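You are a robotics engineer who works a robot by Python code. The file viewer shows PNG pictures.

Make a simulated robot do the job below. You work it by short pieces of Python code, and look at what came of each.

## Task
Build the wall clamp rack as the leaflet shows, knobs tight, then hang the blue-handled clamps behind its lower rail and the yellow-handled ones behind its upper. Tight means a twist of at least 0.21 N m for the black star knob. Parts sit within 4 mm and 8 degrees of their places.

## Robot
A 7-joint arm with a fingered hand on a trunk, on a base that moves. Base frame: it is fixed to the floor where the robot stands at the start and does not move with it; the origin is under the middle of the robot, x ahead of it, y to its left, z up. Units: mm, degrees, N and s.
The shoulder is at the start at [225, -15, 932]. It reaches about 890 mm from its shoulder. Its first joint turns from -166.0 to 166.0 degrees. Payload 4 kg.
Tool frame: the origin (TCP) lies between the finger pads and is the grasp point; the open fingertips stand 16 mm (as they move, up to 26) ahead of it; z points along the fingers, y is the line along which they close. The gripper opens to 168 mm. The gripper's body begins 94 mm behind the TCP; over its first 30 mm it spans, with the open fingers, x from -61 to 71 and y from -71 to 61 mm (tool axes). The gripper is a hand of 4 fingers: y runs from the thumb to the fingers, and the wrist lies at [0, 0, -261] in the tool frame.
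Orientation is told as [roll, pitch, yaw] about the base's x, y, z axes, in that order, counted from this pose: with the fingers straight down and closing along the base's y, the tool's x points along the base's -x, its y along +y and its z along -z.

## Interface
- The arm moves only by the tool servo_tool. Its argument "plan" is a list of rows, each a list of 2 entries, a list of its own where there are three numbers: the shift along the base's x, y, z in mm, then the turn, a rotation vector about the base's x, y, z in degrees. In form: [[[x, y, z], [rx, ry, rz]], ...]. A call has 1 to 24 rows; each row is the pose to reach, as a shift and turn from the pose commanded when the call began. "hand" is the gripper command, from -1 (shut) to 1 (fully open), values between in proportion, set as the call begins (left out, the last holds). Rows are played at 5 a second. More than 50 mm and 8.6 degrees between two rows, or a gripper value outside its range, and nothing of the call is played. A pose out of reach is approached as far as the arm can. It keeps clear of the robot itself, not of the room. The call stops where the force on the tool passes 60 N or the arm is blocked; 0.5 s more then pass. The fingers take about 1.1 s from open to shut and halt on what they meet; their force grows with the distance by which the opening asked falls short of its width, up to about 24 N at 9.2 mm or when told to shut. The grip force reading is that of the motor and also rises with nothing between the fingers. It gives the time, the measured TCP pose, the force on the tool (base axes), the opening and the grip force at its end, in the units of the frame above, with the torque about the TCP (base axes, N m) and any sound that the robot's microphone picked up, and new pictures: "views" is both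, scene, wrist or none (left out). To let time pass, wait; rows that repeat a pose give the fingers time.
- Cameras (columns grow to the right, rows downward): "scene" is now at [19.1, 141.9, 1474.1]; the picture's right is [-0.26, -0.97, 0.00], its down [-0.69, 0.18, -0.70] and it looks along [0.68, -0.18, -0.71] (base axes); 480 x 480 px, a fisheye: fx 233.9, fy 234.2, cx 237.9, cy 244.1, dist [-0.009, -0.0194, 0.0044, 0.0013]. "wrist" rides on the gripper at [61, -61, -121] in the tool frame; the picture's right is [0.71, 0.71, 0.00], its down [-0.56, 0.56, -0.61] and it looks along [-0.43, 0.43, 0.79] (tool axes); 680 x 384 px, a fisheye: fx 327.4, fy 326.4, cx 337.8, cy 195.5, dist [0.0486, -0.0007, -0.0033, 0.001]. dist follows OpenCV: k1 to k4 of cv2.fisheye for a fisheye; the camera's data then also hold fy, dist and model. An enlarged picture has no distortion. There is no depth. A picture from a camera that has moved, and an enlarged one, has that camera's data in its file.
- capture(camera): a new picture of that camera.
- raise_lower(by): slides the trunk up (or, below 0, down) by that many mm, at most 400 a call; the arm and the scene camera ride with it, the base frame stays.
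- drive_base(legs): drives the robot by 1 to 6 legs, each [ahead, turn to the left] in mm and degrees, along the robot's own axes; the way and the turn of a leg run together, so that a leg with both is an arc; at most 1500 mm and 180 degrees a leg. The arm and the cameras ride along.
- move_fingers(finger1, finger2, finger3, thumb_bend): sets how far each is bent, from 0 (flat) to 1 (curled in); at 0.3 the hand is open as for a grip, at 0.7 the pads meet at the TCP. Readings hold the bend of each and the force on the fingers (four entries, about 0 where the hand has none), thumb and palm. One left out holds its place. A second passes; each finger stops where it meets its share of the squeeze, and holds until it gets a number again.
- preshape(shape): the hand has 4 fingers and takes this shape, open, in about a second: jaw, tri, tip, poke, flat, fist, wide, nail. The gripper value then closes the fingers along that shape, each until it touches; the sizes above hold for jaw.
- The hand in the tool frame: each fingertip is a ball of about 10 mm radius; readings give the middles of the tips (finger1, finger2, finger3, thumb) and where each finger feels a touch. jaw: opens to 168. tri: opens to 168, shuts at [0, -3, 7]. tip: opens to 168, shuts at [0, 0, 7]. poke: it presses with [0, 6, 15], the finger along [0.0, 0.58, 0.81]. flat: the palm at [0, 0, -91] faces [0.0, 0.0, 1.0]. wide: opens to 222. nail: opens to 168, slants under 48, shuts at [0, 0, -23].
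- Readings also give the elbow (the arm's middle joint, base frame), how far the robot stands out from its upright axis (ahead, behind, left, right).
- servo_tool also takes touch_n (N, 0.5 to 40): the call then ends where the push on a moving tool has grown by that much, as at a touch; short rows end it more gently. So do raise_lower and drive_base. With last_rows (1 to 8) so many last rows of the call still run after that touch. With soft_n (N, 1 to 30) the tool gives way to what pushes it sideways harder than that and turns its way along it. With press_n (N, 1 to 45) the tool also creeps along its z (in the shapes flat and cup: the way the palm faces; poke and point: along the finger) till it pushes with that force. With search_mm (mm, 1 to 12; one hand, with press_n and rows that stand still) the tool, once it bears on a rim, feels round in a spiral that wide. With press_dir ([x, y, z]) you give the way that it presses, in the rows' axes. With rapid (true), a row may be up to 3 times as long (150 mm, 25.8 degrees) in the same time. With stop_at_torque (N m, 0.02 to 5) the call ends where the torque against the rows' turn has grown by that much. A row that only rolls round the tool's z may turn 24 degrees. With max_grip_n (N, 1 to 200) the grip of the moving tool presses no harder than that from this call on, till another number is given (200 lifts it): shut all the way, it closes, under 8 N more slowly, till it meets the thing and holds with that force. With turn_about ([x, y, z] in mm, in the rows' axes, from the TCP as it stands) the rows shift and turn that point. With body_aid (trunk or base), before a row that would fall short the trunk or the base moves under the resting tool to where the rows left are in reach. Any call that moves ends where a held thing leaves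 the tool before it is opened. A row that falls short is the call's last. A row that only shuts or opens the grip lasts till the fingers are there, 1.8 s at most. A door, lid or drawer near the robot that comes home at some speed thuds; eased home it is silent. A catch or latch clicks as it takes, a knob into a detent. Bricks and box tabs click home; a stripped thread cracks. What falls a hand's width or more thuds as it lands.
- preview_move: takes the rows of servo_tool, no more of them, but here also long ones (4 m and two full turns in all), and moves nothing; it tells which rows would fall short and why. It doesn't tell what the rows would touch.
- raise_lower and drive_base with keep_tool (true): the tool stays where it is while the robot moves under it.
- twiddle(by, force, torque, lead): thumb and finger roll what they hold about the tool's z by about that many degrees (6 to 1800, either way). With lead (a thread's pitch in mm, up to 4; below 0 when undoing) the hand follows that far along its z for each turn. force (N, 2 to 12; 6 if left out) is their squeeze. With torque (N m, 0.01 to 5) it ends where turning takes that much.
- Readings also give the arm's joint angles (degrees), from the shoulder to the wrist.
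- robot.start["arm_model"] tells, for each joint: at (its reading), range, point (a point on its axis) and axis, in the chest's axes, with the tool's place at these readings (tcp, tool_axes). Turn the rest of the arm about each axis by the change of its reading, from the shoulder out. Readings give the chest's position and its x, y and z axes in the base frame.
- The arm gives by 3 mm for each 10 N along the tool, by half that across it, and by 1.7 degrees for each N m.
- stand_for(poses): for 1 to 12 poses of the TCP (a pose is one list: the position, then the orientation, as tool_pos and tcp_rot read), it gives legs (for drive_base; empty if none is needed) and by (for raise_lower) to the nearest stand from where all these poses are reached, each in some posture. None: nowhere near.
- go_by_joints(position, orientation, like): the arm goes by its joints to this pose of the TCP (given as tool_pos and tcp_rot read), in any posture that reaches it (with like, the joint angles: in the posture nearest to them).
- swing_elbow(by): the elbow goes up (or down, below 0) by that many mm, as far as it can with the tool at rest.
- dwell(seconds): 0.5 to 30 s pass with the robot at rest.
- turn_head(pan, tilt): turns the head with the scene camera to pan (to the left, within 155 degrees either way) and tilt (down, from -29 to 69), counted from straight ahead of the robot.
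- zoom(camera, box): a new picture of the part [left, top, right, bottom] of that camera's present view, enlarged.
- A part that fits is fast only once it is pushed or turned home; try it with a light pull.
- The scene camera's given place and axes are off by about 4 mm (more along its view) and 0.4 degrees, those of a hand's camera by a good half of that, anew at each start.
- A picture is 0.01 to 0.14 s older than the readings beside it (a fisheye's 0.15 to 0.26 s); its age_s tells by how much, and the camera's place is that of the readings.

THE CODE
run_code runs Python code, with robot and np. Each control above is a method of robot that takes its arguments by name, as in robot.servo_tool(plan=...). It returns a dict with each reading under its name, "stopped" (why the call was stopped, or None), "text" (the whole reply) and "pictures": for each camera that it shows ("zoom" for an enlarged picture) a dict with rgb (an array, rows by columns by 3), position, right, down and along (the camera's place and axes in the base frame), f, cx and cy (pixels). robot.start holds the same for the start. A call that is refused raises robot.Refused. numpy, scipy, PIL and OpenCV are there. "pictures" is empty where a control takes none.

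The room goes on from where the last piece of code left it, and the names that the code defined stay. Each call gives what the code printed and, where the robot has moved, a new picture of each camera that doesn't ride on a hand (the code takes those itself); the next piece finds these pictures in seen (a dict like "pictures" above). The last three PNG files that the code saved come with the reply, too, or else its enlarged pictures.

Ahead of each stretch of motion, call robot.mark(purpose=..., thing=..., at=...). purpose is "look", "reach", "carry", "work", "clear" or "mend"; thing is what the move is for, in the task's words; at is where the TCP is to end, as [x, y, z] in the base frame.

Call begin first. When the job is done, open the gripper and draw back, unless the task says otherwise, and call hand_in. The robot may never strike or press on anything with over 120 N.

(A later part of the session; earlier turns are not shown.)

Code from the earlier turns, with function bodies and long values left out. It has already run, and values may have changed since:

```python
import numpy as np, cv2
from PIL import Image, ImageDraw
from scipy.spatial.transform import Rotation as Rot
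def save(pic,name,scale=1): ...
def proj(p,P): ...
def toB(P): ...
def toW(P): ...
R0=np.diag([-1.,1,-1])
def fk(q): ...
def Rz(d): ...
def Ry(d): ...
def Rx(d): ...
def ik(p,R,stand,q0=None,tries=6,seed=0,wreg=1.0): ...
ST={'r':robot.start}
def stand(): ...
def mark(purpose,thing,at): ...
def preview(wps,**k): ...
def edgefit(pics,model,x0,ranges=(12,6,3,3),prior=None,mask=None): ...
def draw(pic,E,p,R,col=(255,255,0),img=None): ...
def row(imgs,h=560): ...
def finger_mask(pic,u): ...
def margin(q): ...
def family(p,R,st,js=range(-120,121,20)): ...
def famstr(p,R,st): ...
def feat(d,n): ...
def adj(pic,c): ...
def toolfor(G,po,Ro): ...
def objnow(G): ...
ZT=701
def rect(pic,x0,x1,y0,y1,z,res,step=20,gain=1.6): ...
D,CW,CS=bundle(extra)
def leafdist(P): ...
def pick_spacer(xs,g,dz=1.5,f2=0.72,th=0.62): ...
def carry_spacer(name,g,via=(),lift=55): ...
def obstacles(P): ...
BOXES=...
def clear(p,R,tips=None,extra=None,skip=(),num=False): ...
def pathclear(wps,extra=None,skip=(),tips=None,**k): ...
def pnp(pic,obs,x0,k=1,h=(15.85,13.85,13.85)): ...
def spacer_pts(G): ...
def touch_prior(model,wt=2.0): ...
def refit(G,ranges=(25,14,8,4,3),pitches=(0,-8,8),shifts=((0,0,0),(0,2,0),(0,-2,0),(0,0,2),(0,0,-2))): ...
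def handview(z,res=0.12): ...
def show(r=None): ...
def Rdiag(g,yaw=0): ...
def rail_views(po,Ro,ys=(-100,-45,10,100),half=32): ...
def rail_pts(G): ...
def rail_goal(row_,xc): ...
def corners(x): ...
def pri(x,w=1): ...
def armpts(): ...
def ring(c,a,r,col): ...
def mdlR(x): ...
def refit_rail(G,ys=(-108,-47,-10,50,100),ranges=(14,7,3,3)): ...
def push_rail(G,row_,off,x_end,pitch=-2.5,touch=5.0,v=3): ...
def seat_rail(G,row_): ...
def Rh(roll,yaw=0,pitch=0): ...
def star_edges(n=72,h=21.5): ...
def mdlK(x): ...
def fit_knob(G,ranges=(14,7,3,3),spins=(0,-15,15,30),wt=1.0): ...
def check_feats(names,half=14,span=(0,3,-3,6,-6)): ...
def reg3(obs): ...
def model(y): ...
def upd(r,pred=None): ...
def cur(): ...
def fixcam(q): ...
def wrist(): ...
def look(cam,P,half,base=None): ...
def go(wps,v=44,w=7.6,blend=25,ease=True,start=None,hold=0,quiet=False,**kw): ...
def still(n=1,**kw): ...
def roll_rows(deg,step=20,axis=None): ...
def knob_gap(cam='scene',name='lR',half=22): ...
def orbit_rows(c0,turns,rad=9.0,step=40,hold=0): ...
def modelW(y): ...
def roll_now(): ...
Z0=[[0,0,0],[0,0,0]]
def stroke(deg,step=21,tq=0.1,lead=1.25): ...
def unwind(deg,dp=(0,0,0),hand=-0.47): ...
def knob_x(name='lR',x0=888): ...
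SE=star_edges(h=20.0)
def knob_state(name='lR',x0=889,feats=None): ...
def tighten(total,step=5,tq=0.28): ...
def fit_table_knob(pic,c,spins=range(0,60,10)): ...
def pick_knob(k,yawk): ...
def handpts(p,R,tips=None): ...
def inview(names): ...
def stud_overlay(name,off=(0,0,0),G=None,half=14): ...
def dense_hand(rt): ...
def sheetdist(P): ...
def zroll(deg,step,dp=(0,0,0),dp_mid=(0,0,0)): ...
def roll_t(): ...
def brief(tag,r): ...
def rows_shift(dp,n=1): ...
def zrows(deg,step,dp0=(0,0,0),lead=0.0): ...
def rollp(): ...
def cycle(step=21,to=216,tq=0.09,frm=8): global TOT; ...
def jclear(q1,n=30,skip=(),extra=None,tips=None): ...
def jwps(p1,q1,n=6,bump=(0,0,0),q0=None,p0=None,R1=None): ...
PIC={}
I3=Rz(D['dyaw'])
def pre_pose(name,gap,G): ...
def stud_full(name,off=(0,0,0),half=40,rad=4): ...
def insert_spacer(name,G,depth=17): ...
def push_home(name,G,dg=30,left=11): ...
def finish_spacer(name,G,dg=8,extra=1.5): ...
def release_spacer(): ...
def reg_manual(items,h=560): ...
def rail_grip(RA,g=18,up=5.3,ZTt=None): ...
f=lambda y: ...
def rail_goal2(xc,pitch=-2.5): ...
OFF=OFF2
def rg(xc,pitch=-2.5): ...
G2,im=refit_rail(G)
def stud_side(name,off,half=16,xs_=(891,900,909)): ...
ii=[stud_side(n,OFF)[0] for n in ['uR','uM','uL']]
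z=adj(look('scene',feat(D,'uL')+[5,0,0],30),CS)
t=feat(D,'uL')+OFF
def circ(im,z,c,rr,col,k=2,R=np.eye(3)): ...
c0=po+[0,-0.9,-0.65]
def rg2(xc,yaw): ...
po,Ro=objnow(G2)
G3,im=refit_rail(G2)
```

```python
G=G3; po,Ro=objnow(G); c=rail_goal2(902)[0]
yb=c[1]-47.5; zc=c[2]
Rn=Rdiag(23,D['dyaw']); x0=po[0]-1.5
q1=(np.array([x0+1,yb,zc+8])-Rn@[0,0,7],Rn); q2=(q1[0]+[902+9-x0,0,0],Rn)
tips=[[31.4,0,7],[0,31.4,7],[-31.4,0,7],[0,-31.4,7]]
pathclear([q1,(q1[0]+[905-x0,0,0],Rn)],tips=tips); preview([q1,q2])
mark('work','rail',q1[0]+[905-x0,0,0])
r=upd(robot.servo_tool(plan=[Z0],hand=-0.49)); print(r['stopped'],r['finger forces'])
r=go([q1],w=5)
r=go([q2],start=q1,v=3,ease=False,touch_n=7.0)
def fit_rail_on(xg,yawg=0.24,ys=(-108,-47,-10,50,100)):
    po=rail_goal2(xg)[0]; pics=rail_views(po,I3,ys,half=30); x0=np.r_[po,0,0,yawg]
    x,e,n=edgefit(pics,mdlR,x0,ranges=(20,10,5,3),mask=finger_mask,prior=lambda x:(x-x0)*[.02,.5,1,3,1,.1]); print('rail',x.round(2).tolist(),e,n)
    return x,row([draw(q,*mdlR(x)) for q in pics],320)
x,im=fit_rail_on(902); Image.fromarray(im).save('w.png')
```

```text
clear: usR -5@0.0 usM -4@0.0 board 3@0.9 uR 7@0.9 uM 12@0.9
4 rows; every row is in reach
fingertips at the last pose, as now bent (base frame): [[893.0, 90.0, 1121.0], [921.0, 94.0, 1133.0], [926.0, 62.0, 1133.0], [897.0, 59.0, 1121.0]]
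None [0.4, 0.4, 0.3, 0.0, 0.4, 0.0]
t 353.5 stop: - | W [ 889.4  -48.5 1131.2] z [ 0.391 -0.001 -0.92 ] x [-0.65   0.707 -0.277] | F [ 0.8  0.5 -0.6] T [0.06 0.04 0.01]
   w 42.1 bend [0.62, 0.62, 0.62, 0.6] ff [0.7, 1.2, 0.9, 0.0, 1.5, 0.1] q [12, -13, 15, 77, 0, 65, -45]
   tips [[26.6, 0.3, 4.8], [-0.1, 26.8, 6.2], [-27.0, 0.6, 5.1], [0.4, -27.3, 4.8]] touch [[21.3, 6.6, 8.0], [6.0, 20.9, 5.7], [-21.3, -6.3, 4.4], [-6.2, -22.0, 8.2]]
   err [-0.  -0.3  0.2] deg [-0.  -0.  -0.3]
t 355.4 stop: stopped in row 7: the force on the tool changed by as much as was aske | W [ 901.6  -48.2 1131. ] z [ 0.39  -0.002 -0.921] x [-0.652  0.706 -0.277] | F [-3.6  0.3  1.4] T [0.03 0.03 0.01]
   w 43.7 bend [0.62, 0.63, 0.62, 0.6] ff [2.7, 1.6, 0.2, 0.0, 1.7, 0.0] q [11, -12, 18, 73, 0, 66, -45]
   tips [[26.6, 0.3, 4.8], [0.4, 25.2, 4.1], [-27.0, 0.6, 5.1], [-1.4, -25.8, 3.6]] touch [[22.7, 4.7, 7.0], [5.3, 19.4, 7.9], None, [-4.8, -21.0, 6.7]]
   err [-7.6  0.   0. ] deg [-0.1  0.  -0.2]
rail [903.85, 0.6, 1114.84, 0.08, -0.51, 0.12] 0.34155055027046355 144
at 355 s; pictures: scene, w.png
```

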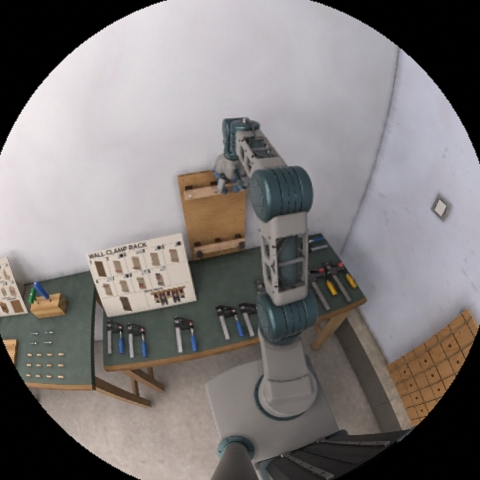

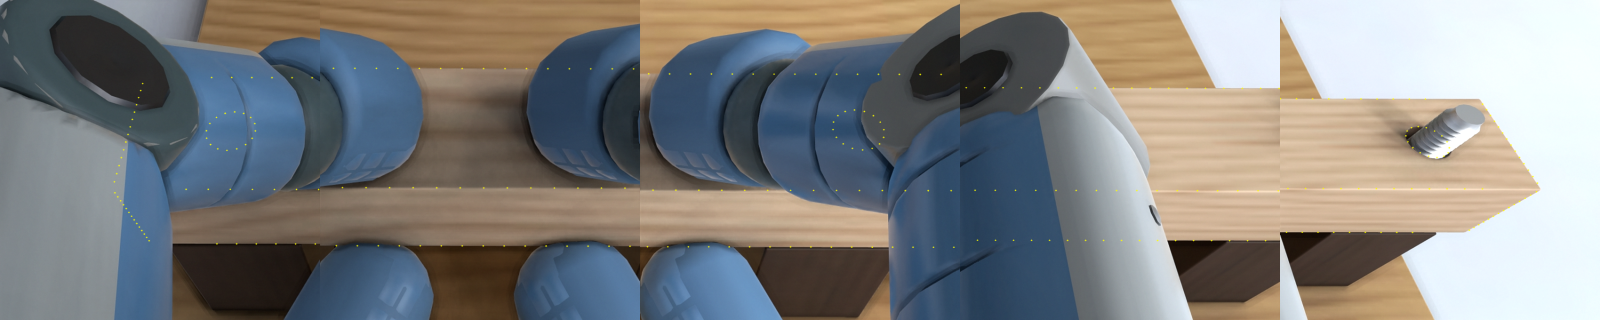

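```python
BOXES['railU']=((892,-116,1101),(913,114,1130))
st=stand(); print(st,ST['r']['joint angles'])
K3=np.array([855,-287,278.]); K4=np.array([862,-365,0.])
print('j1:     ',' '.join('%4d'%j for j in range(-120,121,20)))
for cz in (900,950,1010,1100):
    s_=(*st[:3],cz); print(cz)
    print('  K3    ',famstr(np.array([855,-287,722.5]),Rz(0)@R0,s_))
    print('  K4    ',famstr(np.array([862,-365,722.5]),Rz(0)@R0,s_))
    for nm,y_ in (('uL',94),('uR',-96)):
        for x_ in (835,870): print('  %s %d'%(nm,x_),famstr(np.array([x_,y_,1116]),Rh(140),s_))
```

```text
(np.float64(173.04064013007627), np.float64(-13.10789317066006), -1.0, np.float64(1102.1)) [11.2, -12.3, 18.2, 72.7, 0.1, 66.1, -45.2]
j1:      -120 -100  -80  -60  -40  -20    0   20   40   60   80  100  120
900
  K3        -    -    -    -    -    -   36   42   39    -    -    -    -
  K4        -    -    -    -    -    -    -    -    -    -    -    -    -
  uL 835    9   25   35   26   18   15   19   15   16   20    5   -8  -21
  uL 870   10   26   35   34   24   20   20   17   18   22    9   -5    -
  uR 835  -17   -4    9   24   28   23   15   14   19   26   26   18    4
  uR 870    -    0   13   29   35   28   21   20   25   27   27   20    5
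950
  K3        -    -    -    -    -    -   44   49   46    -    -    -    -
  K4        -    -    -    -    -    -    -    -    -    -    -    -    -
  uL 835    9   24   32   19   10    6    8    4    6   11    5   -8  -21
  uL 870   10   26   37   26   16   13   11    8    9   14    9   -5    -
  uR 835  -17   -4    9   24   25   15    7    5   11   21   22   18    4
  uR 870  -14    0   13   29   32   20   13   12   18   23   24   20    5
1010
  K3        -    -    -    -    -    -   46   55   50    -    -    -    -
  K4        -    -    -    -    -    -    -    -    -    -    -    -    -
  uL 835    9   24   25   12    2   -1   -7   -5   -6    0    4   -8  -21
  uL 870   10   25   34   20    9    5   -2   -5   -1    5    8   -5  -18
  uR 835  -17   -4    9   23   20    7   -1   -2    3   14   16   18    3
  uR 870  -14   -1   13   29   27   13    5    4   11   18   19   19    4
1100
  K3        -    -    -    -    -    -   35   41   38    -    -    -    -
  K4        -    -    -    -    -    -    -    -    -    -    -    -    -
  uL 835    9   23   21    7   -2   -8   -4    3    8    0   -4   -9  -21
  uL 870   10   25   30   16    5    0    4    9    5   -6    1   -5  -19
  uR 835  -17   -5    8   15    8  -19   -8   -9   -1   -5    1   13    3
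  uR 870  -15   -1   12   22   15    9  -27    0    3    1    9   18    4
at 355 s; pictures: none, as the robot has not moved
```

```python
for cz in (880,950,1010):
  for dx in (0,15,30):
    s_=(st[0]+dx,st[1],st[2],cz)
    b=ik(np.array([862,-365,722.5]),Rz(0)@R0,s_,q0=[25,10,70,40,0,60,-90],tries=2); print(cz,dx,round(b[0],1),b[1].round(0).tolist())
z=adj(look('scene',(858,-330,715),90),CS); 
Image.fromarray(row([np.clip(z['rgb']*1.4,0,255).astype('u1'),rect(z,800,920,-420,-250,721,0.25,step=10)],560)).save('s.png')
Image.fromarray(rect(PIC['B6_w'],800,920,-440,-320,721,0.2,step=10,gain=2.2)).save('t.png')
```

```text
880 0 -7.9 [28.0, -0.0, 72.0, 15.0, -0.0, 92.0, -119.0]
880 15 23.9 [29.0, -1.0, 66.0, 26.0, -0.0, 88.0, -120.0]
880 30 33.7 [34.0, -6.0, 57.0, 41.0, 0.0, 81.0, -119.0]
950 0 -1.4 [28.0, -0.0, 79.0, 15.0, 0.0, 86.0, -119.0]
950 15 35.7 [32.0, -5.0, 67.0, 38.0, 0.0, 75.0, -119.0]
950 30 43.9 [39.0, -12.0, 62.0, 47.0, 0.0, 71.0, -117.0]
1010 0 -1.1 [28.0, -0.0, 85.0, 15.0, 0.0, 80.0, -119.0]
1010 15 36.0 [33.0, -5.0, 73.0, 38.0, -0.0, 69.0, -119.0]
1010 30 44.9 [39.0, -13.0, 68.0, 47.0, -0.0, 65.0, -117.0]
at 355 s; pictures: s.png, t.png
```

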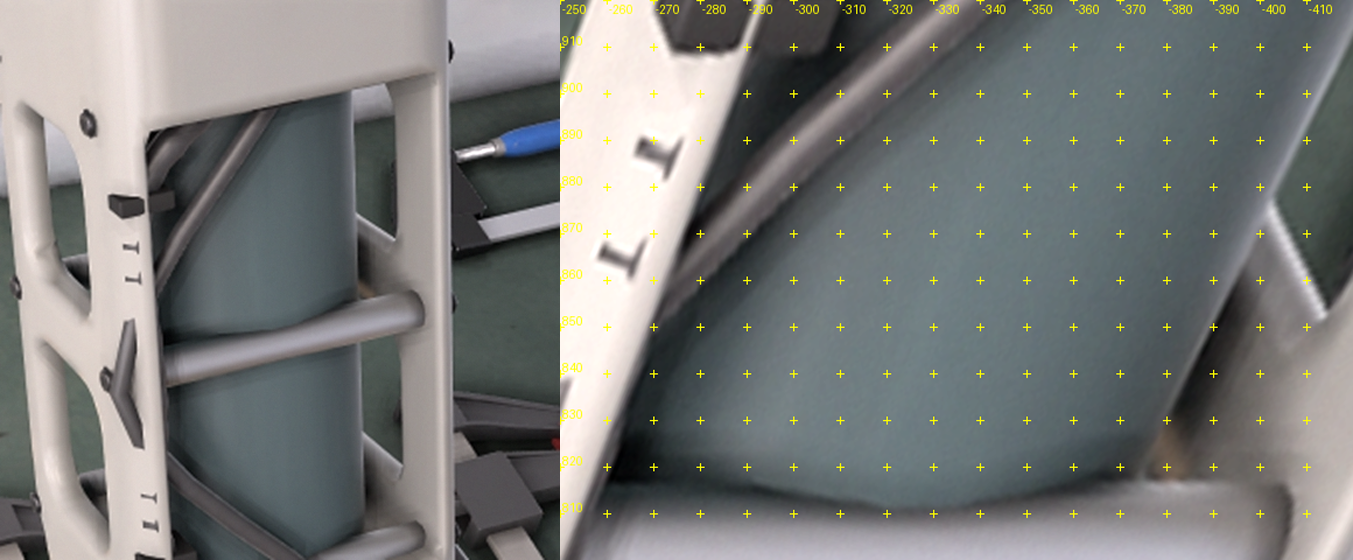

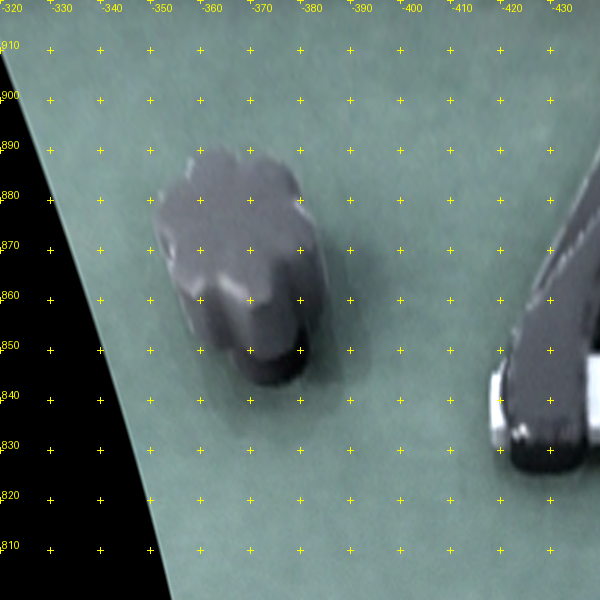

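```python
P=fk(np.zeros(7))[2]; print(P.round(0).tolist(), fk(np.zeros(7))[0], fk(np.zeros(7))[3].round(2).tolist()); print(robot.start['chest position'])
K4=np.array([875,-367,0.])
print('j1:     ',' '.join('%4d'%j for j in range(-120,121,20)))
for x0,cz in ((205,900),(205,940),(218,900),(218,940)):
    s_=(x0,-14,-1,cz); print(s_)
    print('  K3    ',famstr(np.array([860,-287,722.5]),Rz(0)@R0,s_))
    print('  K4    ',famstr(np.array([875,-367,722.5]),Rz(0)@R0,s_))
    for nm,y_ in (('uL',94),('uR',-96)):
        for x_ in (835,870): print('  %s %d'%(nm,x_),famstr(np.array([x_,y_,1116]),Rh(140),s_))
```

```text
[[60.0, -0.0, -160.0], [226.0, -0.0, -80.0], [226.0, -0.0, 0.0], [262.0, -0.0, 262.0], [226.0, -0.0, 474.0], [226.0, -0.0, 549.0], [226.0, -0.0, 619.0]] [226.   -0.2 809.6] [[0.0, 0.0, -1.0], [0.0, 0.0, -1.0], [-0.0, 1.0, 0.0], [-0.0, 1.0, 0.0], [1.0, 0.0, 0.0], [-0.0, 1.0, 0.0], [-0.0, -0.0, 1.0]]
[-0.6, 0.5, 1012.0]
j1:      -120 -100  -80  -60  -40  -20    0   20   40   60   80  100  120
(205, -14, -1, 900)
  K3        -    -    -    -    -   20   43   47   45   36    -    -    -
  K4        -    -    -    -    -    -    -   30   28    -    -    -    -
  uL 835    9   23   32   20   12   10   15   13   14   15    1  -11  -24
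  uL 870   10   25   35   27   18   15   19   15   16   20    5   -8    -
  uR 835  -19   -7    5   19   21   19   11    9   13   23   25   16    3
  uR 870  -16   -3   10   25   29   23   16   14   19   26   26   18    4
(205, -14, -1, 940)
  K3        -    -    -    -    -   29   49   53   51   42    -    -    -
  K4        -    -    -    -    -    -    -   35   34    -    -    -    -
  uL 835    9   23   26   14    5    3    7    4    5   10    1  -11  -24
  uL 870   10   25   34   21   12    8   11    7    8   13    5   -8  -21
  uR 835  -19   -7    5   19   19   11    3    2    7   16   21   16    2
  uR 870  -16   -3   10   25   27   16    9    7   13   22   23   18    4
(218, -14, -1, 900)
  K3        -    -    -    -    -   34   46   49   48   41    -    -    -
  K4        -    -    -    -    -    -    -   36   36    -    -    -    -
  uL 835    9   23   29   18   11    9   13   13   13   12    0  -13  -25
  uL 870    9   24   36   24   16   13   17   15   15   18    4   -9  -22
  uR 835  -20   -8    3   17   18   17   10    7   12   21   24   15    2
  uR 870  -17   -4    8   23   26   22   14   12   17   25   26   17    3
(218, -14, -1, 940)
  K3        -    -    -    -    -   40   49   55   54   46    -    -    -
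  K4        -    -    -    -    -    -    -   42   42    -    -    -    -
  uL 835    9   23   23   11    3    1    5    3    4    9    0  -13  -25
  uL 870    9   24   31   18    9    6   10    6    7   12    3   -9  -22
  uR 835  -20   -8    3   16   16   10    2    0    4   14   21   15    2
  uR 870  -17   -5    8   23   24   14    7    5   10   21   22   17    3
at 355 s; pictures: none, as the robot has not moved
```

```python
p,R=cur(); R1=Rdiag(28,D['dyaw']); c=p+R@[0,0,7]
P1=(c+[-1,0,40]-R1@[0,0,7],R1)
K3=np.array([860,-287,278.]); Ak=np.array([K3[0]-5,K3[1],722.5+65+150]); Rk=Rz(0)@R0
wps=[P1,(P1[0]+[-60,-30,15],Rdiag(22,5)),(np.array([815,-230,1090]),Rdiag(6,35)),(Ak,Rk)]
tips=[[31,0,7],[0,31,7],[-31,0,7],[0,-31,7]]
b=pathclear(wps,tips=tips,blend=14); b=pathclear(wps[1:],tips=tips,start=P1); pv=preview(wps,blend=14)
if 'every row' in pv['text']:
    mark('clear','rail',P1[0])
    r=go([P1],v=20,hand=-0.45,quiet=True); print(r['stopped'],toW(r['contact_force']))
    x,im=fit_rail_on(902)
    mark('reach','black star knob',[K3[0],K3[1],722.5])
    r=go(wps[1:],start=ST['cmd'],quiet=True)
    r=upd(robot.raise_lower(by=-150)); show(); print(stand())
    k,imk=fit_table_knob(adj(look('wrist',(K3[0],K3[1],ZT+15),35),CW),K3[:2])
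    Image.fromarray(im).save('w0.png')
    Image.fromarray(row([imk,np.clip(wrist()['rgb']*1.3,0,255).astype('u1')],560)).save('w.png')
```

```text
clear: railU -3@0.0 usM 6@0.0 usR 6@0.0 board 8@0.0 uR 13@0.0
clear: board 20@0.0 railU 21@0.0 uR 32@0.0 usR 32@0.0 usM 35@0.0
12 rows; every row is in reach
fingertips at the last pose, as now bent (base frame): [[860.0, -171.0, 932.0], [883.0, -142.0, 933.0], [913.0, -164.0, 932.0], [890.0, -193.0, 933.0]]
None [-0.2  0.1  0.1]
rail [901.78, -0.06, 1115.86, -0.11, 0.34, 0.25] 0.4323746331943885 198
t 363.6 stop: - | W [ 855.6 -287.2  786.9] z [-0.002  0.003 -1.   ] x [-1.    -0.002  0.002] | F [ 0.1 -0.8 -0.3] T [ 0.06 -0.02 -0.01]
   w 46.4 bend [0.59, 0.59, 0.59, 0.59] ff [0.1, 0.0, 0.0, 0.1, 0.2, 0.0] q [52, -40, 68, 21, 16, 91, -119]
   tips [[32.8, 0.0, 6.5], [-0.5, 31.9, 6.9], [-32.2, -0.4, 6.7], [-0.2, -31.6, 5.5]] touch None
(np.float64(173.57712822550656), np.float64(-12.879462604707143), -1.0, np.float64(949.0))
knob (array([ 855.4, -288.2,   38.5,  700.8]), 0.6916483684049594, 50)
at 364 s; pictures: scene, w0.png, w.png
```

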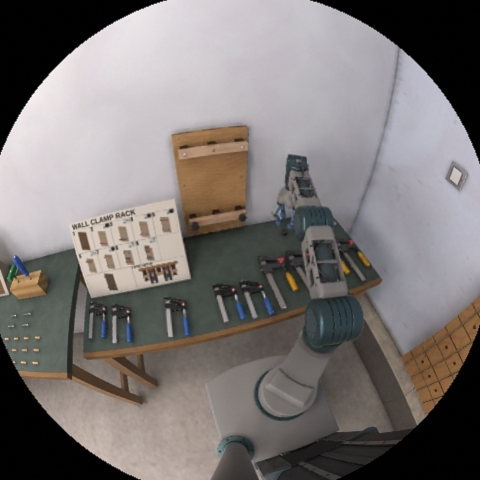

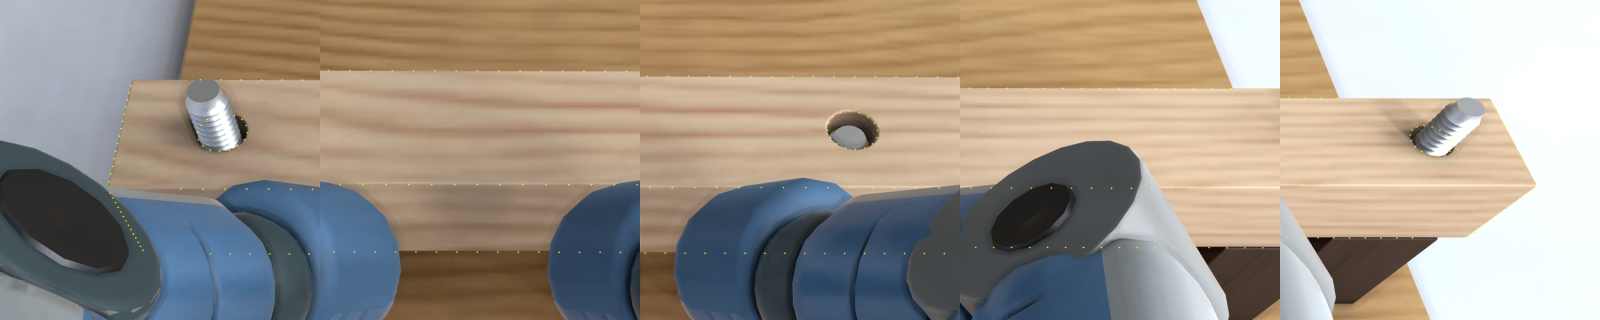

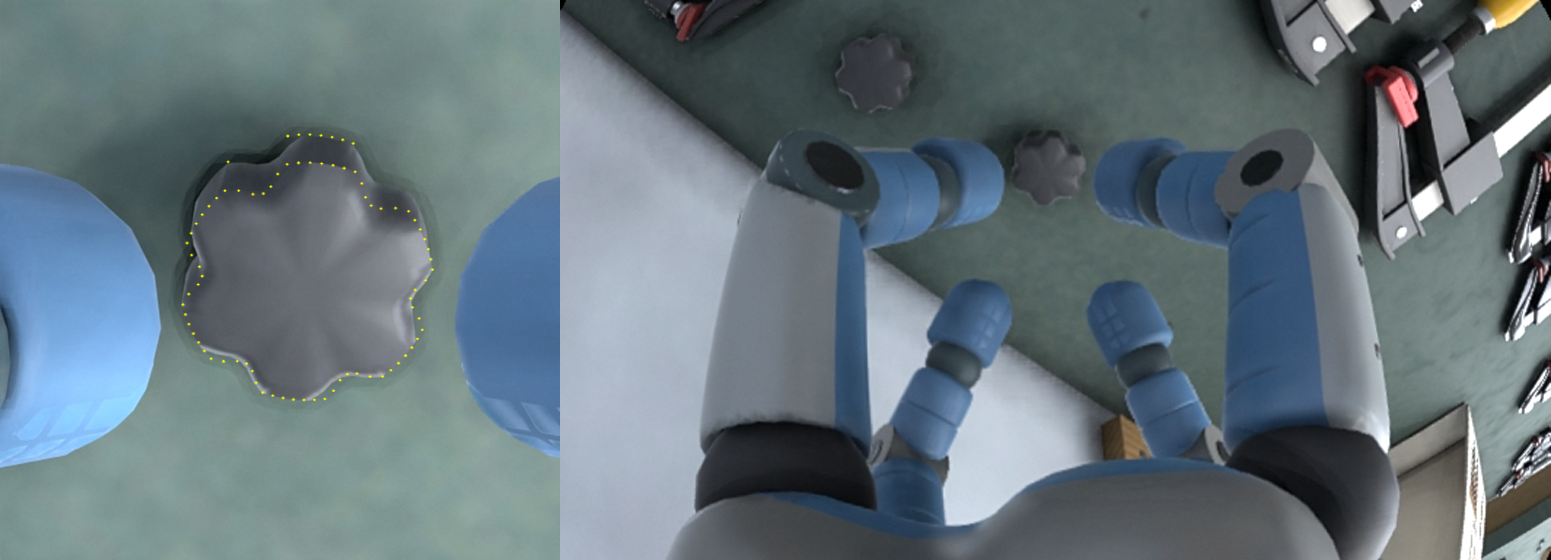

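```python
k4,imk4=fit_table_knob(adj(look('wrist',(873,-367,ZT+15),35),CW),(873,-367))
print(len(SE),[e[0].shape for e in SE])
im=pick_knob(k,0)
w=wrist()
Image.fromarray(row([imk4,im,np.clip(w['rgb'][60:260,230:450]*1.8,0,255).astype('u1')],500)).save('w.png')
```

```text
knob (array([ 872.9, -369. ,   17.2,  701.1]), 0.3936890548099774, 56)
114 [(1, 3), (1, 3), (1, 3), (1, 3), (1, 3), (1, 3), (1, 3), (1, 3), (1, 3), (1, 3), (1, 3), (1, 3), (1, 3), (1, 3), (1, 3), (1, 3), (1, 3), (1, 3), (1, 3), (1, 3), (1, 3), (1, 3), (1, 3), (1, 3), (1, 3), (1, 3), (1, 3), (1, 3), (1, 3), (1, 3), (1, 3), (1, 3), (1, 3), (1, 3), (1, 3), (1, 3), (1, 3), (1, 3), (1, 3), (1, 3), (1, 3), (1, 3), (1, 3), (1, 3), (1, 3), (1, 3), (1, 3), (1, 3), (1, 3), (1, 3), (1, 3), (1, 3), (1, 3), (1, 3), (1, 3), (1, 3), (1, 3), (1, 3), (1, 3), (1, 3), (1, 3), (1, 3), (1, 3), (1, 3), (1, 3), (1, 3), (1, 3), (1, 3), (1, 3), (1, 3), (1, 3), (1, 3), (1, 3), (1, 3), (1, 3), (1, 3), (1, 3), (1, 3), (1, 3), (1, 3), (1, 3), (1, 3), (1, 3), (1, 3), (1, 3), (1, 3), (1, 3), (1, 3), (1, 3), (1, 3), (1, 3), (1, 3), (1, 3), (1, 3), (1, 3), (1, 3), (1, 3), (1, 3), (1, 3), (1, 3), (1, 3), (1, 3), (1, 3), (1, 3), (1, 3), (1, 3), (1, 3), (1, 3), (1, 3), (1, 3), (1, 3), (1, 3), (1, 3), (1, 3)]
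knob (array([ 855.4, -288.3,   33.6,  701. ]), 0.5843191474548177, 53)
t 366.4 stop: - | W [ 856.2 -287.5  722.5] z [ 0.004  0.003 -1.   ] x [-0.98   0.198 -0.003] | F [-0.6 -0.4 -0.4] T [0.04 0.01 0.  ]
   w 28.4 bend [0.65, 0.65, 0.65, 0.63] ff [19.9, 19.0, 19.6, 0.0, 20.2, 0.0] q [55, -45, 84, 5, 23, 90, -113]
   tips [[21.1, -0.1, 6.6], [0.1, 20.7, 5.4], [-20.7, 0.6, 6.2], [-0.5, -20.6, 5.2]] touch [[15.5, -1.2, 6.0], [1.1, 14.7, 6.6], [-15.2, 1.0, 6.3], [-0.7, -14.6, 4.8]]
    {'mean force': [0.21, -0.15, 0.14]}
at 366 s; pictures: scene, w.png
```

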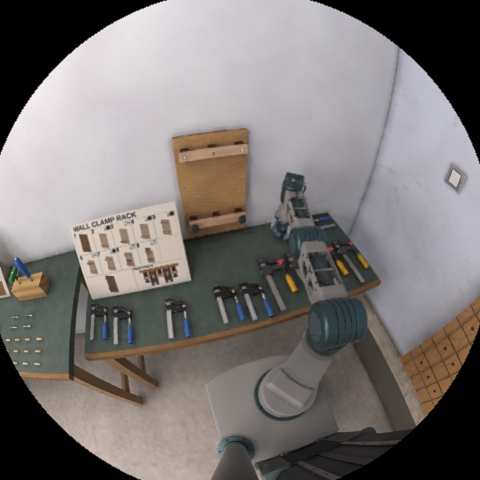

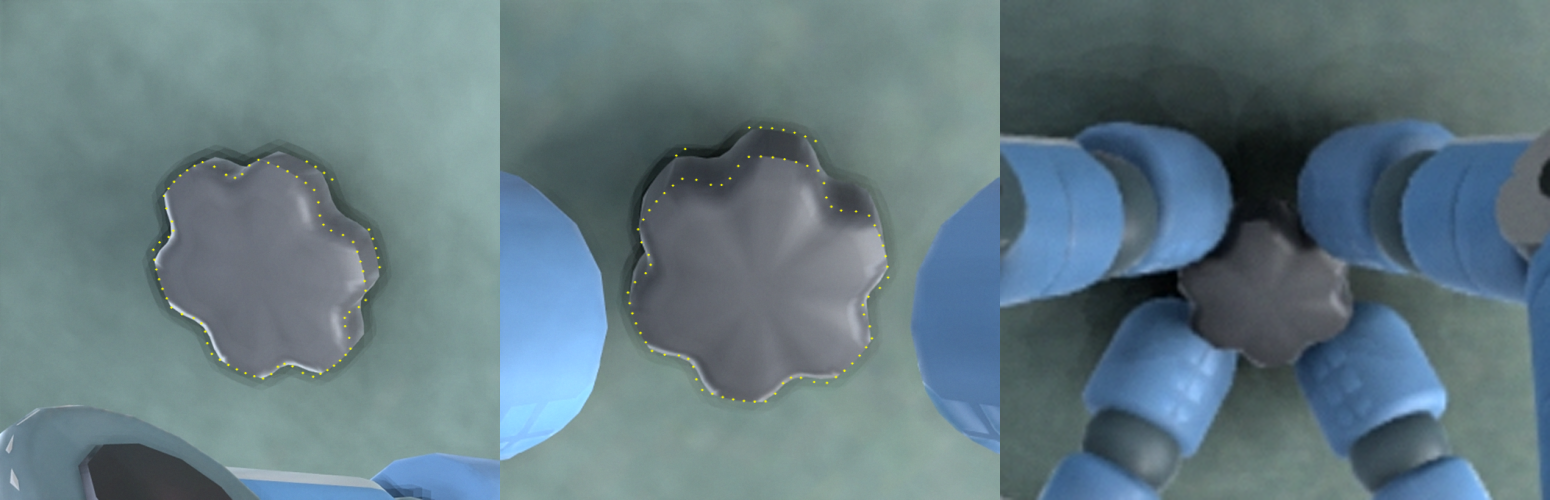

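```python
p,R=cur(); tL=feat(D,'uL')+OFF; Rk=Rh(-100,D['dyaw'])
Pp=(tL+[-42,0,0],Rk)
mid=Rot.from_rotvec(0.55*Rot.from_matrix(Rk@R.T).as_rotvec()).as_matrix()@R
wps=[(p+[-10,5,60],R),(np.array([815,-80,980]),mid),Pp]
kx=np.array([[0,0,14,9]])
b=pathclear(wps,extra=kx); pv=preview(wps+[(tL+[-10,0,0],Rk)])
for x_ in (839,868):
  for q in family(np.array([x_,94,1116]),Rk,stand(),js=range(-100,81,20)):
    if q is not None: print(x_,q.round(0).tolist(),int(margin(q)))
```

```text
clear: table 8@0.0 uL 16@1.0 railU 31@1.0 board 43@0.0 usL 48@1.0
16 rows; every row is in reach
fingertips at the last pose, as now bent (base frame): [[854.0, 209.0, 1096.0], [851.0, 233.0, 1113.0], [853.0, 216.0, 1137.0], [856.0, 192.0, 1120.0]]
839 [-100.0, 110.0, 14.0, 99.0, -12.0, -23.0, -105.0] 24
839 [-80.0, 93.0, 3.0, 114.0, -16.0, -26.0, -107.0] 32
839 [-60.0, 70.0, -9.0, 127.0, -13.0, -27.0, -106.0] 19
839 [-40.0, 38.0, -20.0, 136.0, 1.0, -26.0, -100.0] 10
839 [-20.0, -7.0, -24.0, 140.0, 29.0, -23.0, -88.0] 7
839 [0.0, -49.0, -16.0, 136.0, 52.0, -20.0, -77.0] 10
839 [20.0, -77.0, -5.0, 127.0, 60.0, -17.0, -73.0] 20
839 [40.0, -98.0, 7.0, 113.0, 60.0, -16.0, -75.0] 23
839 [60.0, -114.0, 18.0, 97.0, 56.0, -15.0, -80.0] 20
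839 [80.0, -129.0, 29.0, 80.0, 49.0, -12.0, -86.0] 5
868 [-100.0, 109.0, 20.0, 91.0, -11.0, -21.0, -104.0] 25
868 [-80.0, 91.0, 8.0, 107.0, -14.0, -25.0, -106.0] 39
868 [-60.0, 69.0, -3.0, 121.0, -11.0, -27.0, -105.0] 26
868 [-40.0, 38.0, -13.0, 131.0, 1.0, -27.0, -100.0] 16
868 [-20.0, -3.0, -17.0, 135.0, 24.0, -25.0, -89.0] 12
868 [0.0, -42.0, -12.0, 131.0, 45.0, -22.0, -80.0] 15
868 [20.0, -71.0, -1.0, 122.0, 54.0, -19.0, -76.0] 25
868 [40.0, -93.0, 10.0, 108.0, 55.0, -17.0, -77.0] 29
868 [60.0, -110.0, 22.0, 91.0, 51.0, -15.0, -82.0] 24
868 [80.0, -126.0, 33.0, 72.0, 46.0, -11.0, -89.0] 9
at 366 s; pictures: scene
```

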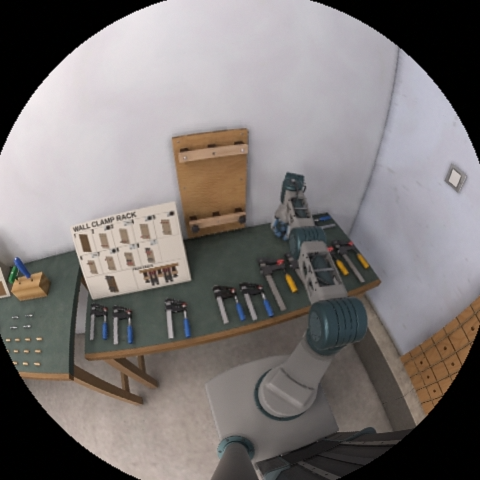

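```python
Rk=Rh(-165,D['dyaw']); Pp=(tL+[-42,0,0],Rk)
mid=Rot.from_rotvec(0.55*Rot.from_matrix(Rk@R.T).as_rotvec()).as_matrix()@R
wps=[(p+[-10,5,60],R),(np.array([812,-80,980]),mid),Pp]
b=pathclear(wps,extra=kx); pv=preview(wps+[(tL+[-10,0,0],Rk)])
if 'every row' in pv['text']:
    mark('carry','black star knob',tL+[-12,0,0])
    r=go(wps,v=42,hold=2)
    w=wrist(); save(w,'w.png',2); inview(['uL','uM','uR','scML','scMR','scTL','scTR'])
```

```text
clear: table 8@0.0 uL 16@1.0 railU 31@1.0 board 43@0.0 usL 48@1.0
19 rows; every row is in reach
fingertips at the last pose, as now bent (base frame): [[857.0, 193.0, 1111.0], [853.0, 218.0, 1097.0], [851.0, 233.0, 1122.0], [853.0, 207.0, 1137.0]]
t 370.7 stop: - | W [ 838.    94.4 1116.8] z [1.    0.005 0.002] x [ 0.005 -0.967 -0.254] | F [-1.5 -0.2 -0.4] T [ 0.03 -0.02  0.03]
   w 29.0 bend [0.65, 0.65, 0.65, 0.63] ff [21.2, 20.1, 21.7, 0.0, 19.5, 0.0] q [63, -117, 19, 95, 55, -15, -145]
   tips [[21.1, -0.1, 6.6], [-0.3, 20.5, 5.0], [-20.5, 0.5, 5.8], [-0.5, -20.6, 5.2]] touch [[14.9, -0.4, 6.0], [1.0, 15.4, 4.6], [-15.1, 0.9, 6.6], [-0.6, -13.7, 5.0]]
    {'mean force': [-0.51, 0.15, 0.22]}
   err [-0.3  0.2  0.3] deg [-0.3 -0.1  0. ]
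uL [339. 137.]; scML [468. 193.]; scTL [279.  89.];
at 371 s; pictures: scene, w.png
```

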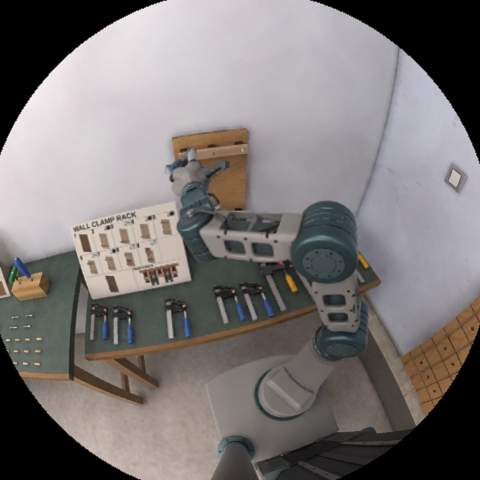

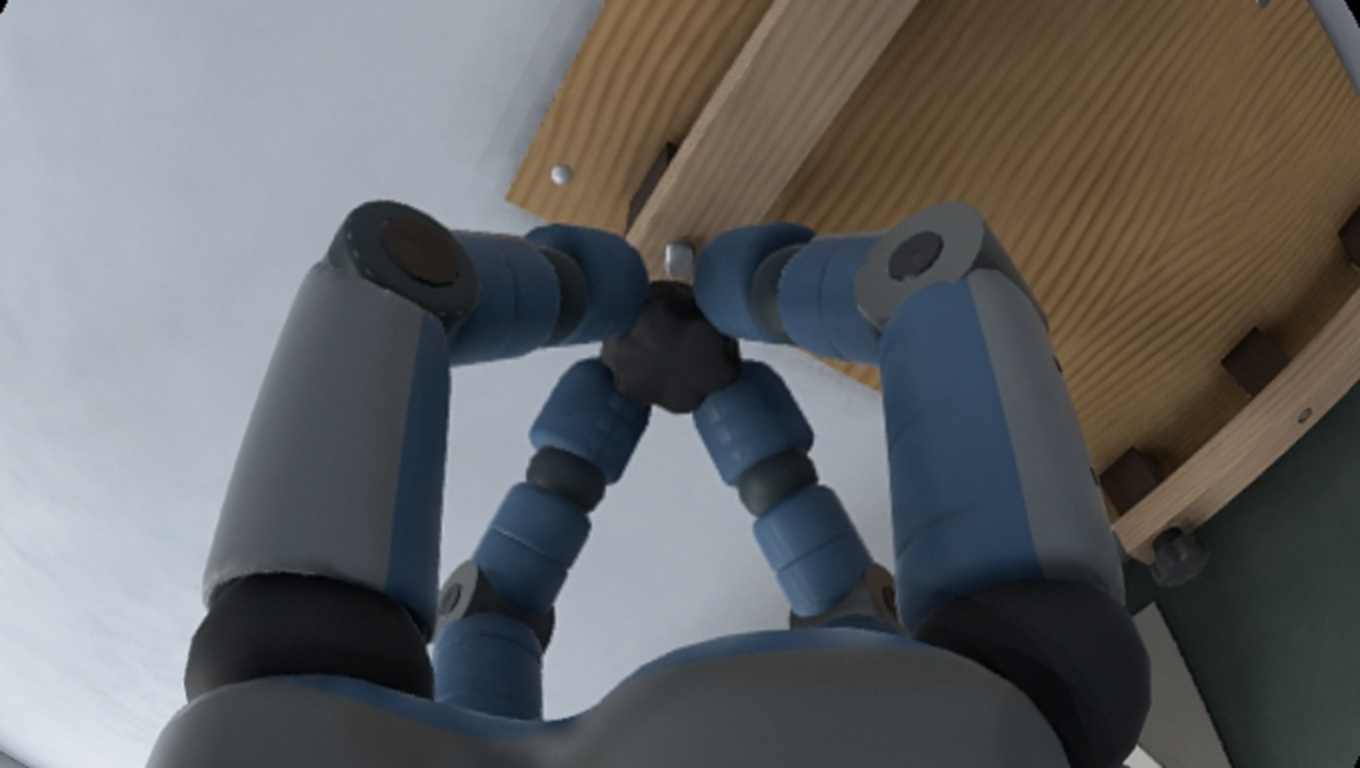

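```python
def fit_held_knob():
    p,R=cur(); pic=adj(look('wrist',p+R@[0,0,8],28),CW); best=None
    f=lambda y:(SE,p+R@y[:3],R@Rot.from_rotvec([y[4],y[5],0],degrees=True).as_matrix()@Rz(y[3]))
    for sp in range(0,60,10):
        y,e,n=edgefit([pic],f,[0,0,21,sp,0,0],ranges=(16,8,4,3),mask=finger_mask,prior=lambda y:[y[0]*2,y[1]*2,(y[2]-21)*.3,y[4]*.7,y[5]*.7])
        if best is None or n-3*e>best[2]-3*best[1]: best=(y,e,n)
    print('held knob',best); return best[0],draw(pic,*f(best[0]),img=np.clip(pic['rgb']*2.5,0,255).astype('u1'))
hk,imk=fit_held_knob()
o,ims=check_feats(['uL','scTL'],span=(0,1.5,-1.5))
OFF2=reg3(ST['fobs'])
Image.fromarray(row([imk]+ims+[stud_overlay('uL',OFF2)],450)).save('w.png')
```

```text
held knob (array([-0.4,  0.3, 21.5, 14.2, -0.8,  1.4]), 0.6040343531277768, 25)
uL off [-1.1 -0.1] r 3.25 0.7 16
scTL off [-1.7 -0.5] r 3.76 0.54 23
offset [ 0.7 -1.1 -0.3] res 0.4
at 371 s; pictures: w.png
```

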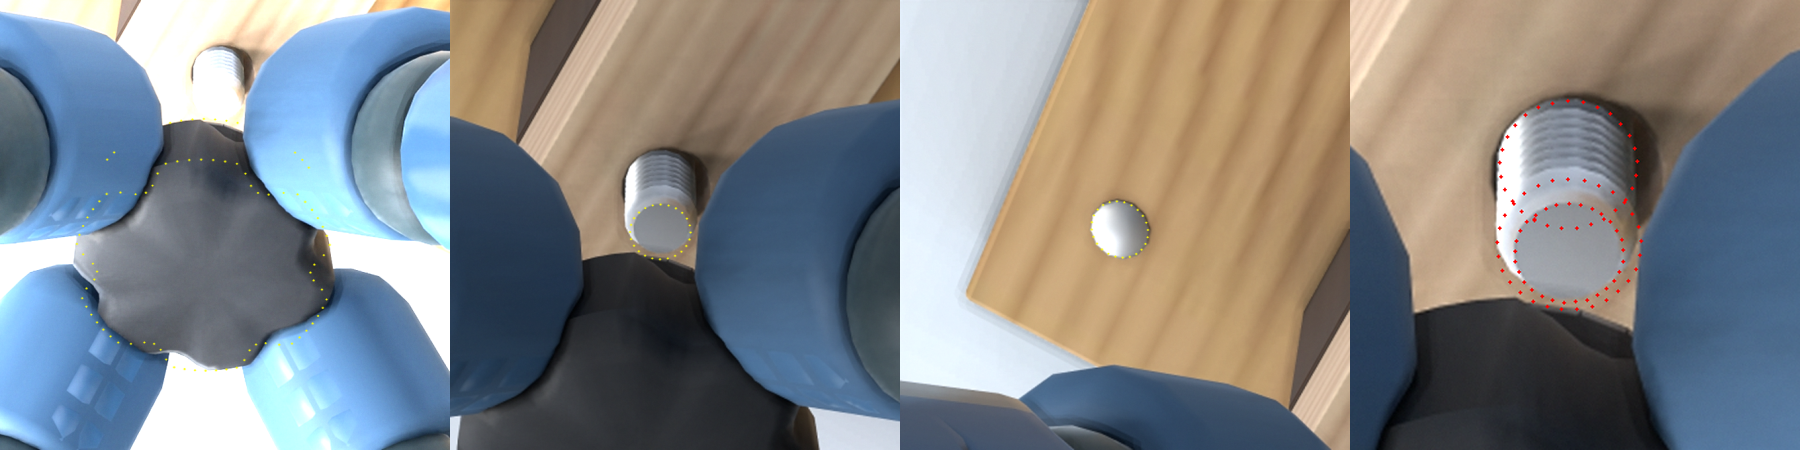

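```python
OFF=OFF2
def knob_on(name,hk):
    t=feat(D,name)+OFF; R=Rh(roll_now(),D['dyaw']); l=np.array([hk[0]*.6,hk[1]*.6,21.5])
    a=t-I3@[3,0,0]-R@l; b=t+I3@[9.5,0,0]-R@l
    r=go([(a,R)],v=10,ease=False,quiet=True); print('lined',cur()[0]+cur()[1]@l-t)
    r=go([(b,R)],v=2.5,ease=False,touch_n=4,quiet=True); show(); print('hub',cur()[0]+cur()[1]@l-t,[ (k,v) for k,v in r.items() if 'sound' in k or 'heard' in k])
    return r
r=knob_on('uL',hk)
Image.fromarray(np.clip(cv2.resize(wrist()['rgb'][60:260,230:450],None,fx=3,fy=3)*1.6,0,255).astype('u1')).save('w.png')
```

```text
lined [-3.7 -0.1 -0.3]
t 373.0 stop: stopped in row 5: the force on the tool changed by as much as was aske | W [ 861.3   91.9 1115.6] z [1.    0.007 0.002] x [ 0.007 -0.967 -0.255] | F [-0.9 -1.8 -0.5] T [ 0.02  0.01 -0.01]
   w 29.0 bend [0.65, 0.65, 0.65, 0.63] ff [22.9, 21.6, 23.8, 0.0, 19.7, 0.0] q [61, -112, 21, 92, 52, -15, -147]
   tips [[21.1, -0.1, 6.6], [-0.3, 20.5, 5.0], [-20.5, 0.5, 5.8], [-0.5, -20.6, 5.2]] touch [[15.3, -0.6, 5.8], [0.7, 14.2, 3.9], [-14.2, 1.3, 6.4], [-0.8, -14.7, 4.7]]
hub [ 1.3 -0.7 -0.3] []
at 373 s; pictures: scene, w.png
```

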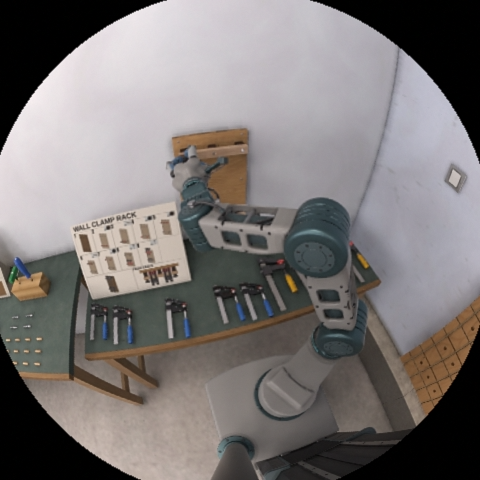

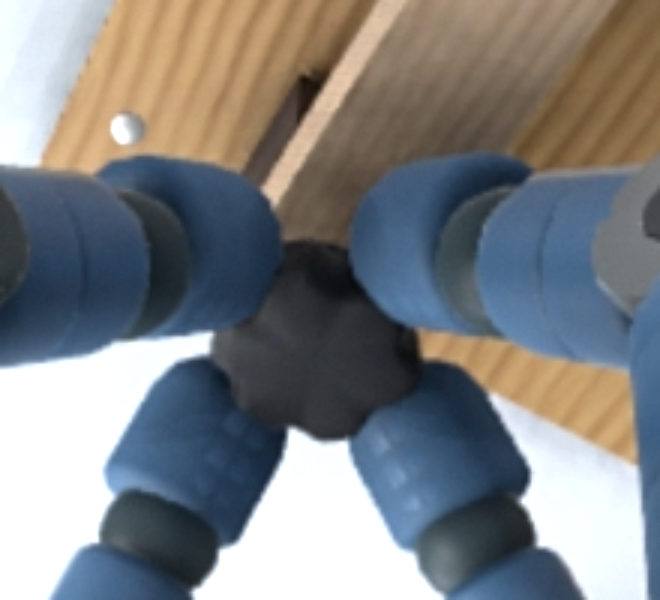

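```python
p,R=cur()
r=go([(p+[2,-0.6,-0.15],R),(p+[8.5,-0.6,-0.15],R)],v=2.2,blend=0,ease=False,touch_n=5,quiet=True); show()
t=feat(D,'uL')+OFF; print('hub',cur()[0]+cur()[1]@[0,0,21.5]-t, r['text'][-200:])
```

```text
t 374.1 stop: stopped in row 3: the force on the tool changed by as much as was aske | W [ 861.5   91.8 1115.7] z [1.    0.007 0.002] x [ 0.007 -0.967 -0.255] | F [-2.5  0.8 -0.6] T [0.   0.   0.02]
   w 29.0 bend [0.65, 0.65, 0.65, 0.63] ff [23.0, 21.9, 24.0, 0.0, 19.8, 0.0] q [61, -112, 21, 92, 52, -15, -147]
   tips [[21.1, -0.1, 6.6], [-0.3, 20.5, 5.0], [-20.5, 0.5, 5.8], [-0.5, -20.6, 5.2]] touch [[14.3, -1.4, 6.0], [1.2, 15.2, 5.0], [-13.9, 1.0, 6.1], [-0.9, -15.3, 5.7]]
hub [ 1.5 -1.1 -0.1]  [-15.1, 45.3]
stops so far: 1, the hardest at 68 N
stopped in row 3: the force on the tool changed by as much as was asked; the commanded pose now lies on the row's line, as far along as the tool got
at 374 s; pictures: scene
```

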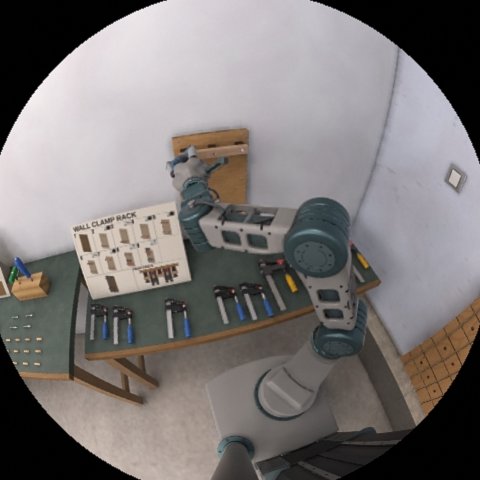

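```python
mark('work','black star knob',t+[-10,0,0])
r=upd(robot.servo_tool(plan=roll_rows(48,8),press_n=6)); show(); print('hub',cur()[0]+cur()[1]@[0,0,21.5]-t, r['text'][-250:])
```

```text
t 375.8 stop: - | W [ 861.9   91.1 1114.3] z [ 1.     0.005 -0.002] x [ 0.    -0.456 -0.89 ] | F [-6.1 -1.  -1.6] T [0.01 0.03 0.02]
   w 29.0 bend [0.65, 0.65, 0.65, 0.63] ff [23.9, 21.8, 23.5, 0.0, 20.1, 0.1] q [64, -114, 23, 90, 51, -14, -100]
   tips [[21.1, -0.1, 6.6], [-0.3, 20.5, 5.0], [-20.5, 0.5, 5.8], [-0.5, -20.6, 5.2]] touch [[15.1, -1.6, 5.9], [1.2, 14.8, 4.7], [-14.0, 1.5, 6.4], [-1.2, -14.5, 4.5]]
hub [ 1.9 -1.8 -1.6] 75.4, 10.0, 6.9]
stands out: [705.0, 260.0, 267.0, 267.0]
chest position: [172.9, 10.8, 952.1]
chest axes: [[0.9927, 0.121, 0.0005], [-0.121, 0.9927, 0.0001], [-0.0005, -0.0001, 1.0]]
head pan, tilt: [-15.1, 45.3]
stops so far: 1, the hardest at 68 N
at 376 s; pictures: scene
```

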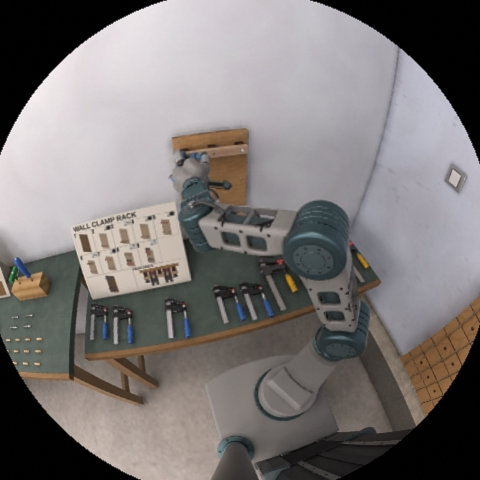

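```python
vis=inview(['uL','uM','uR','scML','scMR','scTL','scTR'])
w=wrist(); save(w,'w2.png',2)
hk,imk=fit_held_knob()
o,ims=check_feats([n for n in vis if n[:2]=='sc'],span=(0,1.5,-1.5))
Image.fromarray(row([imk]+ims,450)).save('w.png')
p,R=cur(); print(p+R@hk[:3], feat(D,'uL'))
```

```text
uL [335. 165.]; scML [540.  85.]; scTL [288. 150.]; 
held knob (array([-0.6,  0. , 20.6, 17. , -0.7, -0.8]), 0.46002159894204553, 30)
scML off [ 1.4 -2.6] r 3.9 0.5 24
scTL off [ 0.2 -0.3] r 4.35 0.87 10
[ 882.5   91.5 1114.8] [ 880.8   94.  1116.2]
at 376 s; pictures: w2.png, w.png
```

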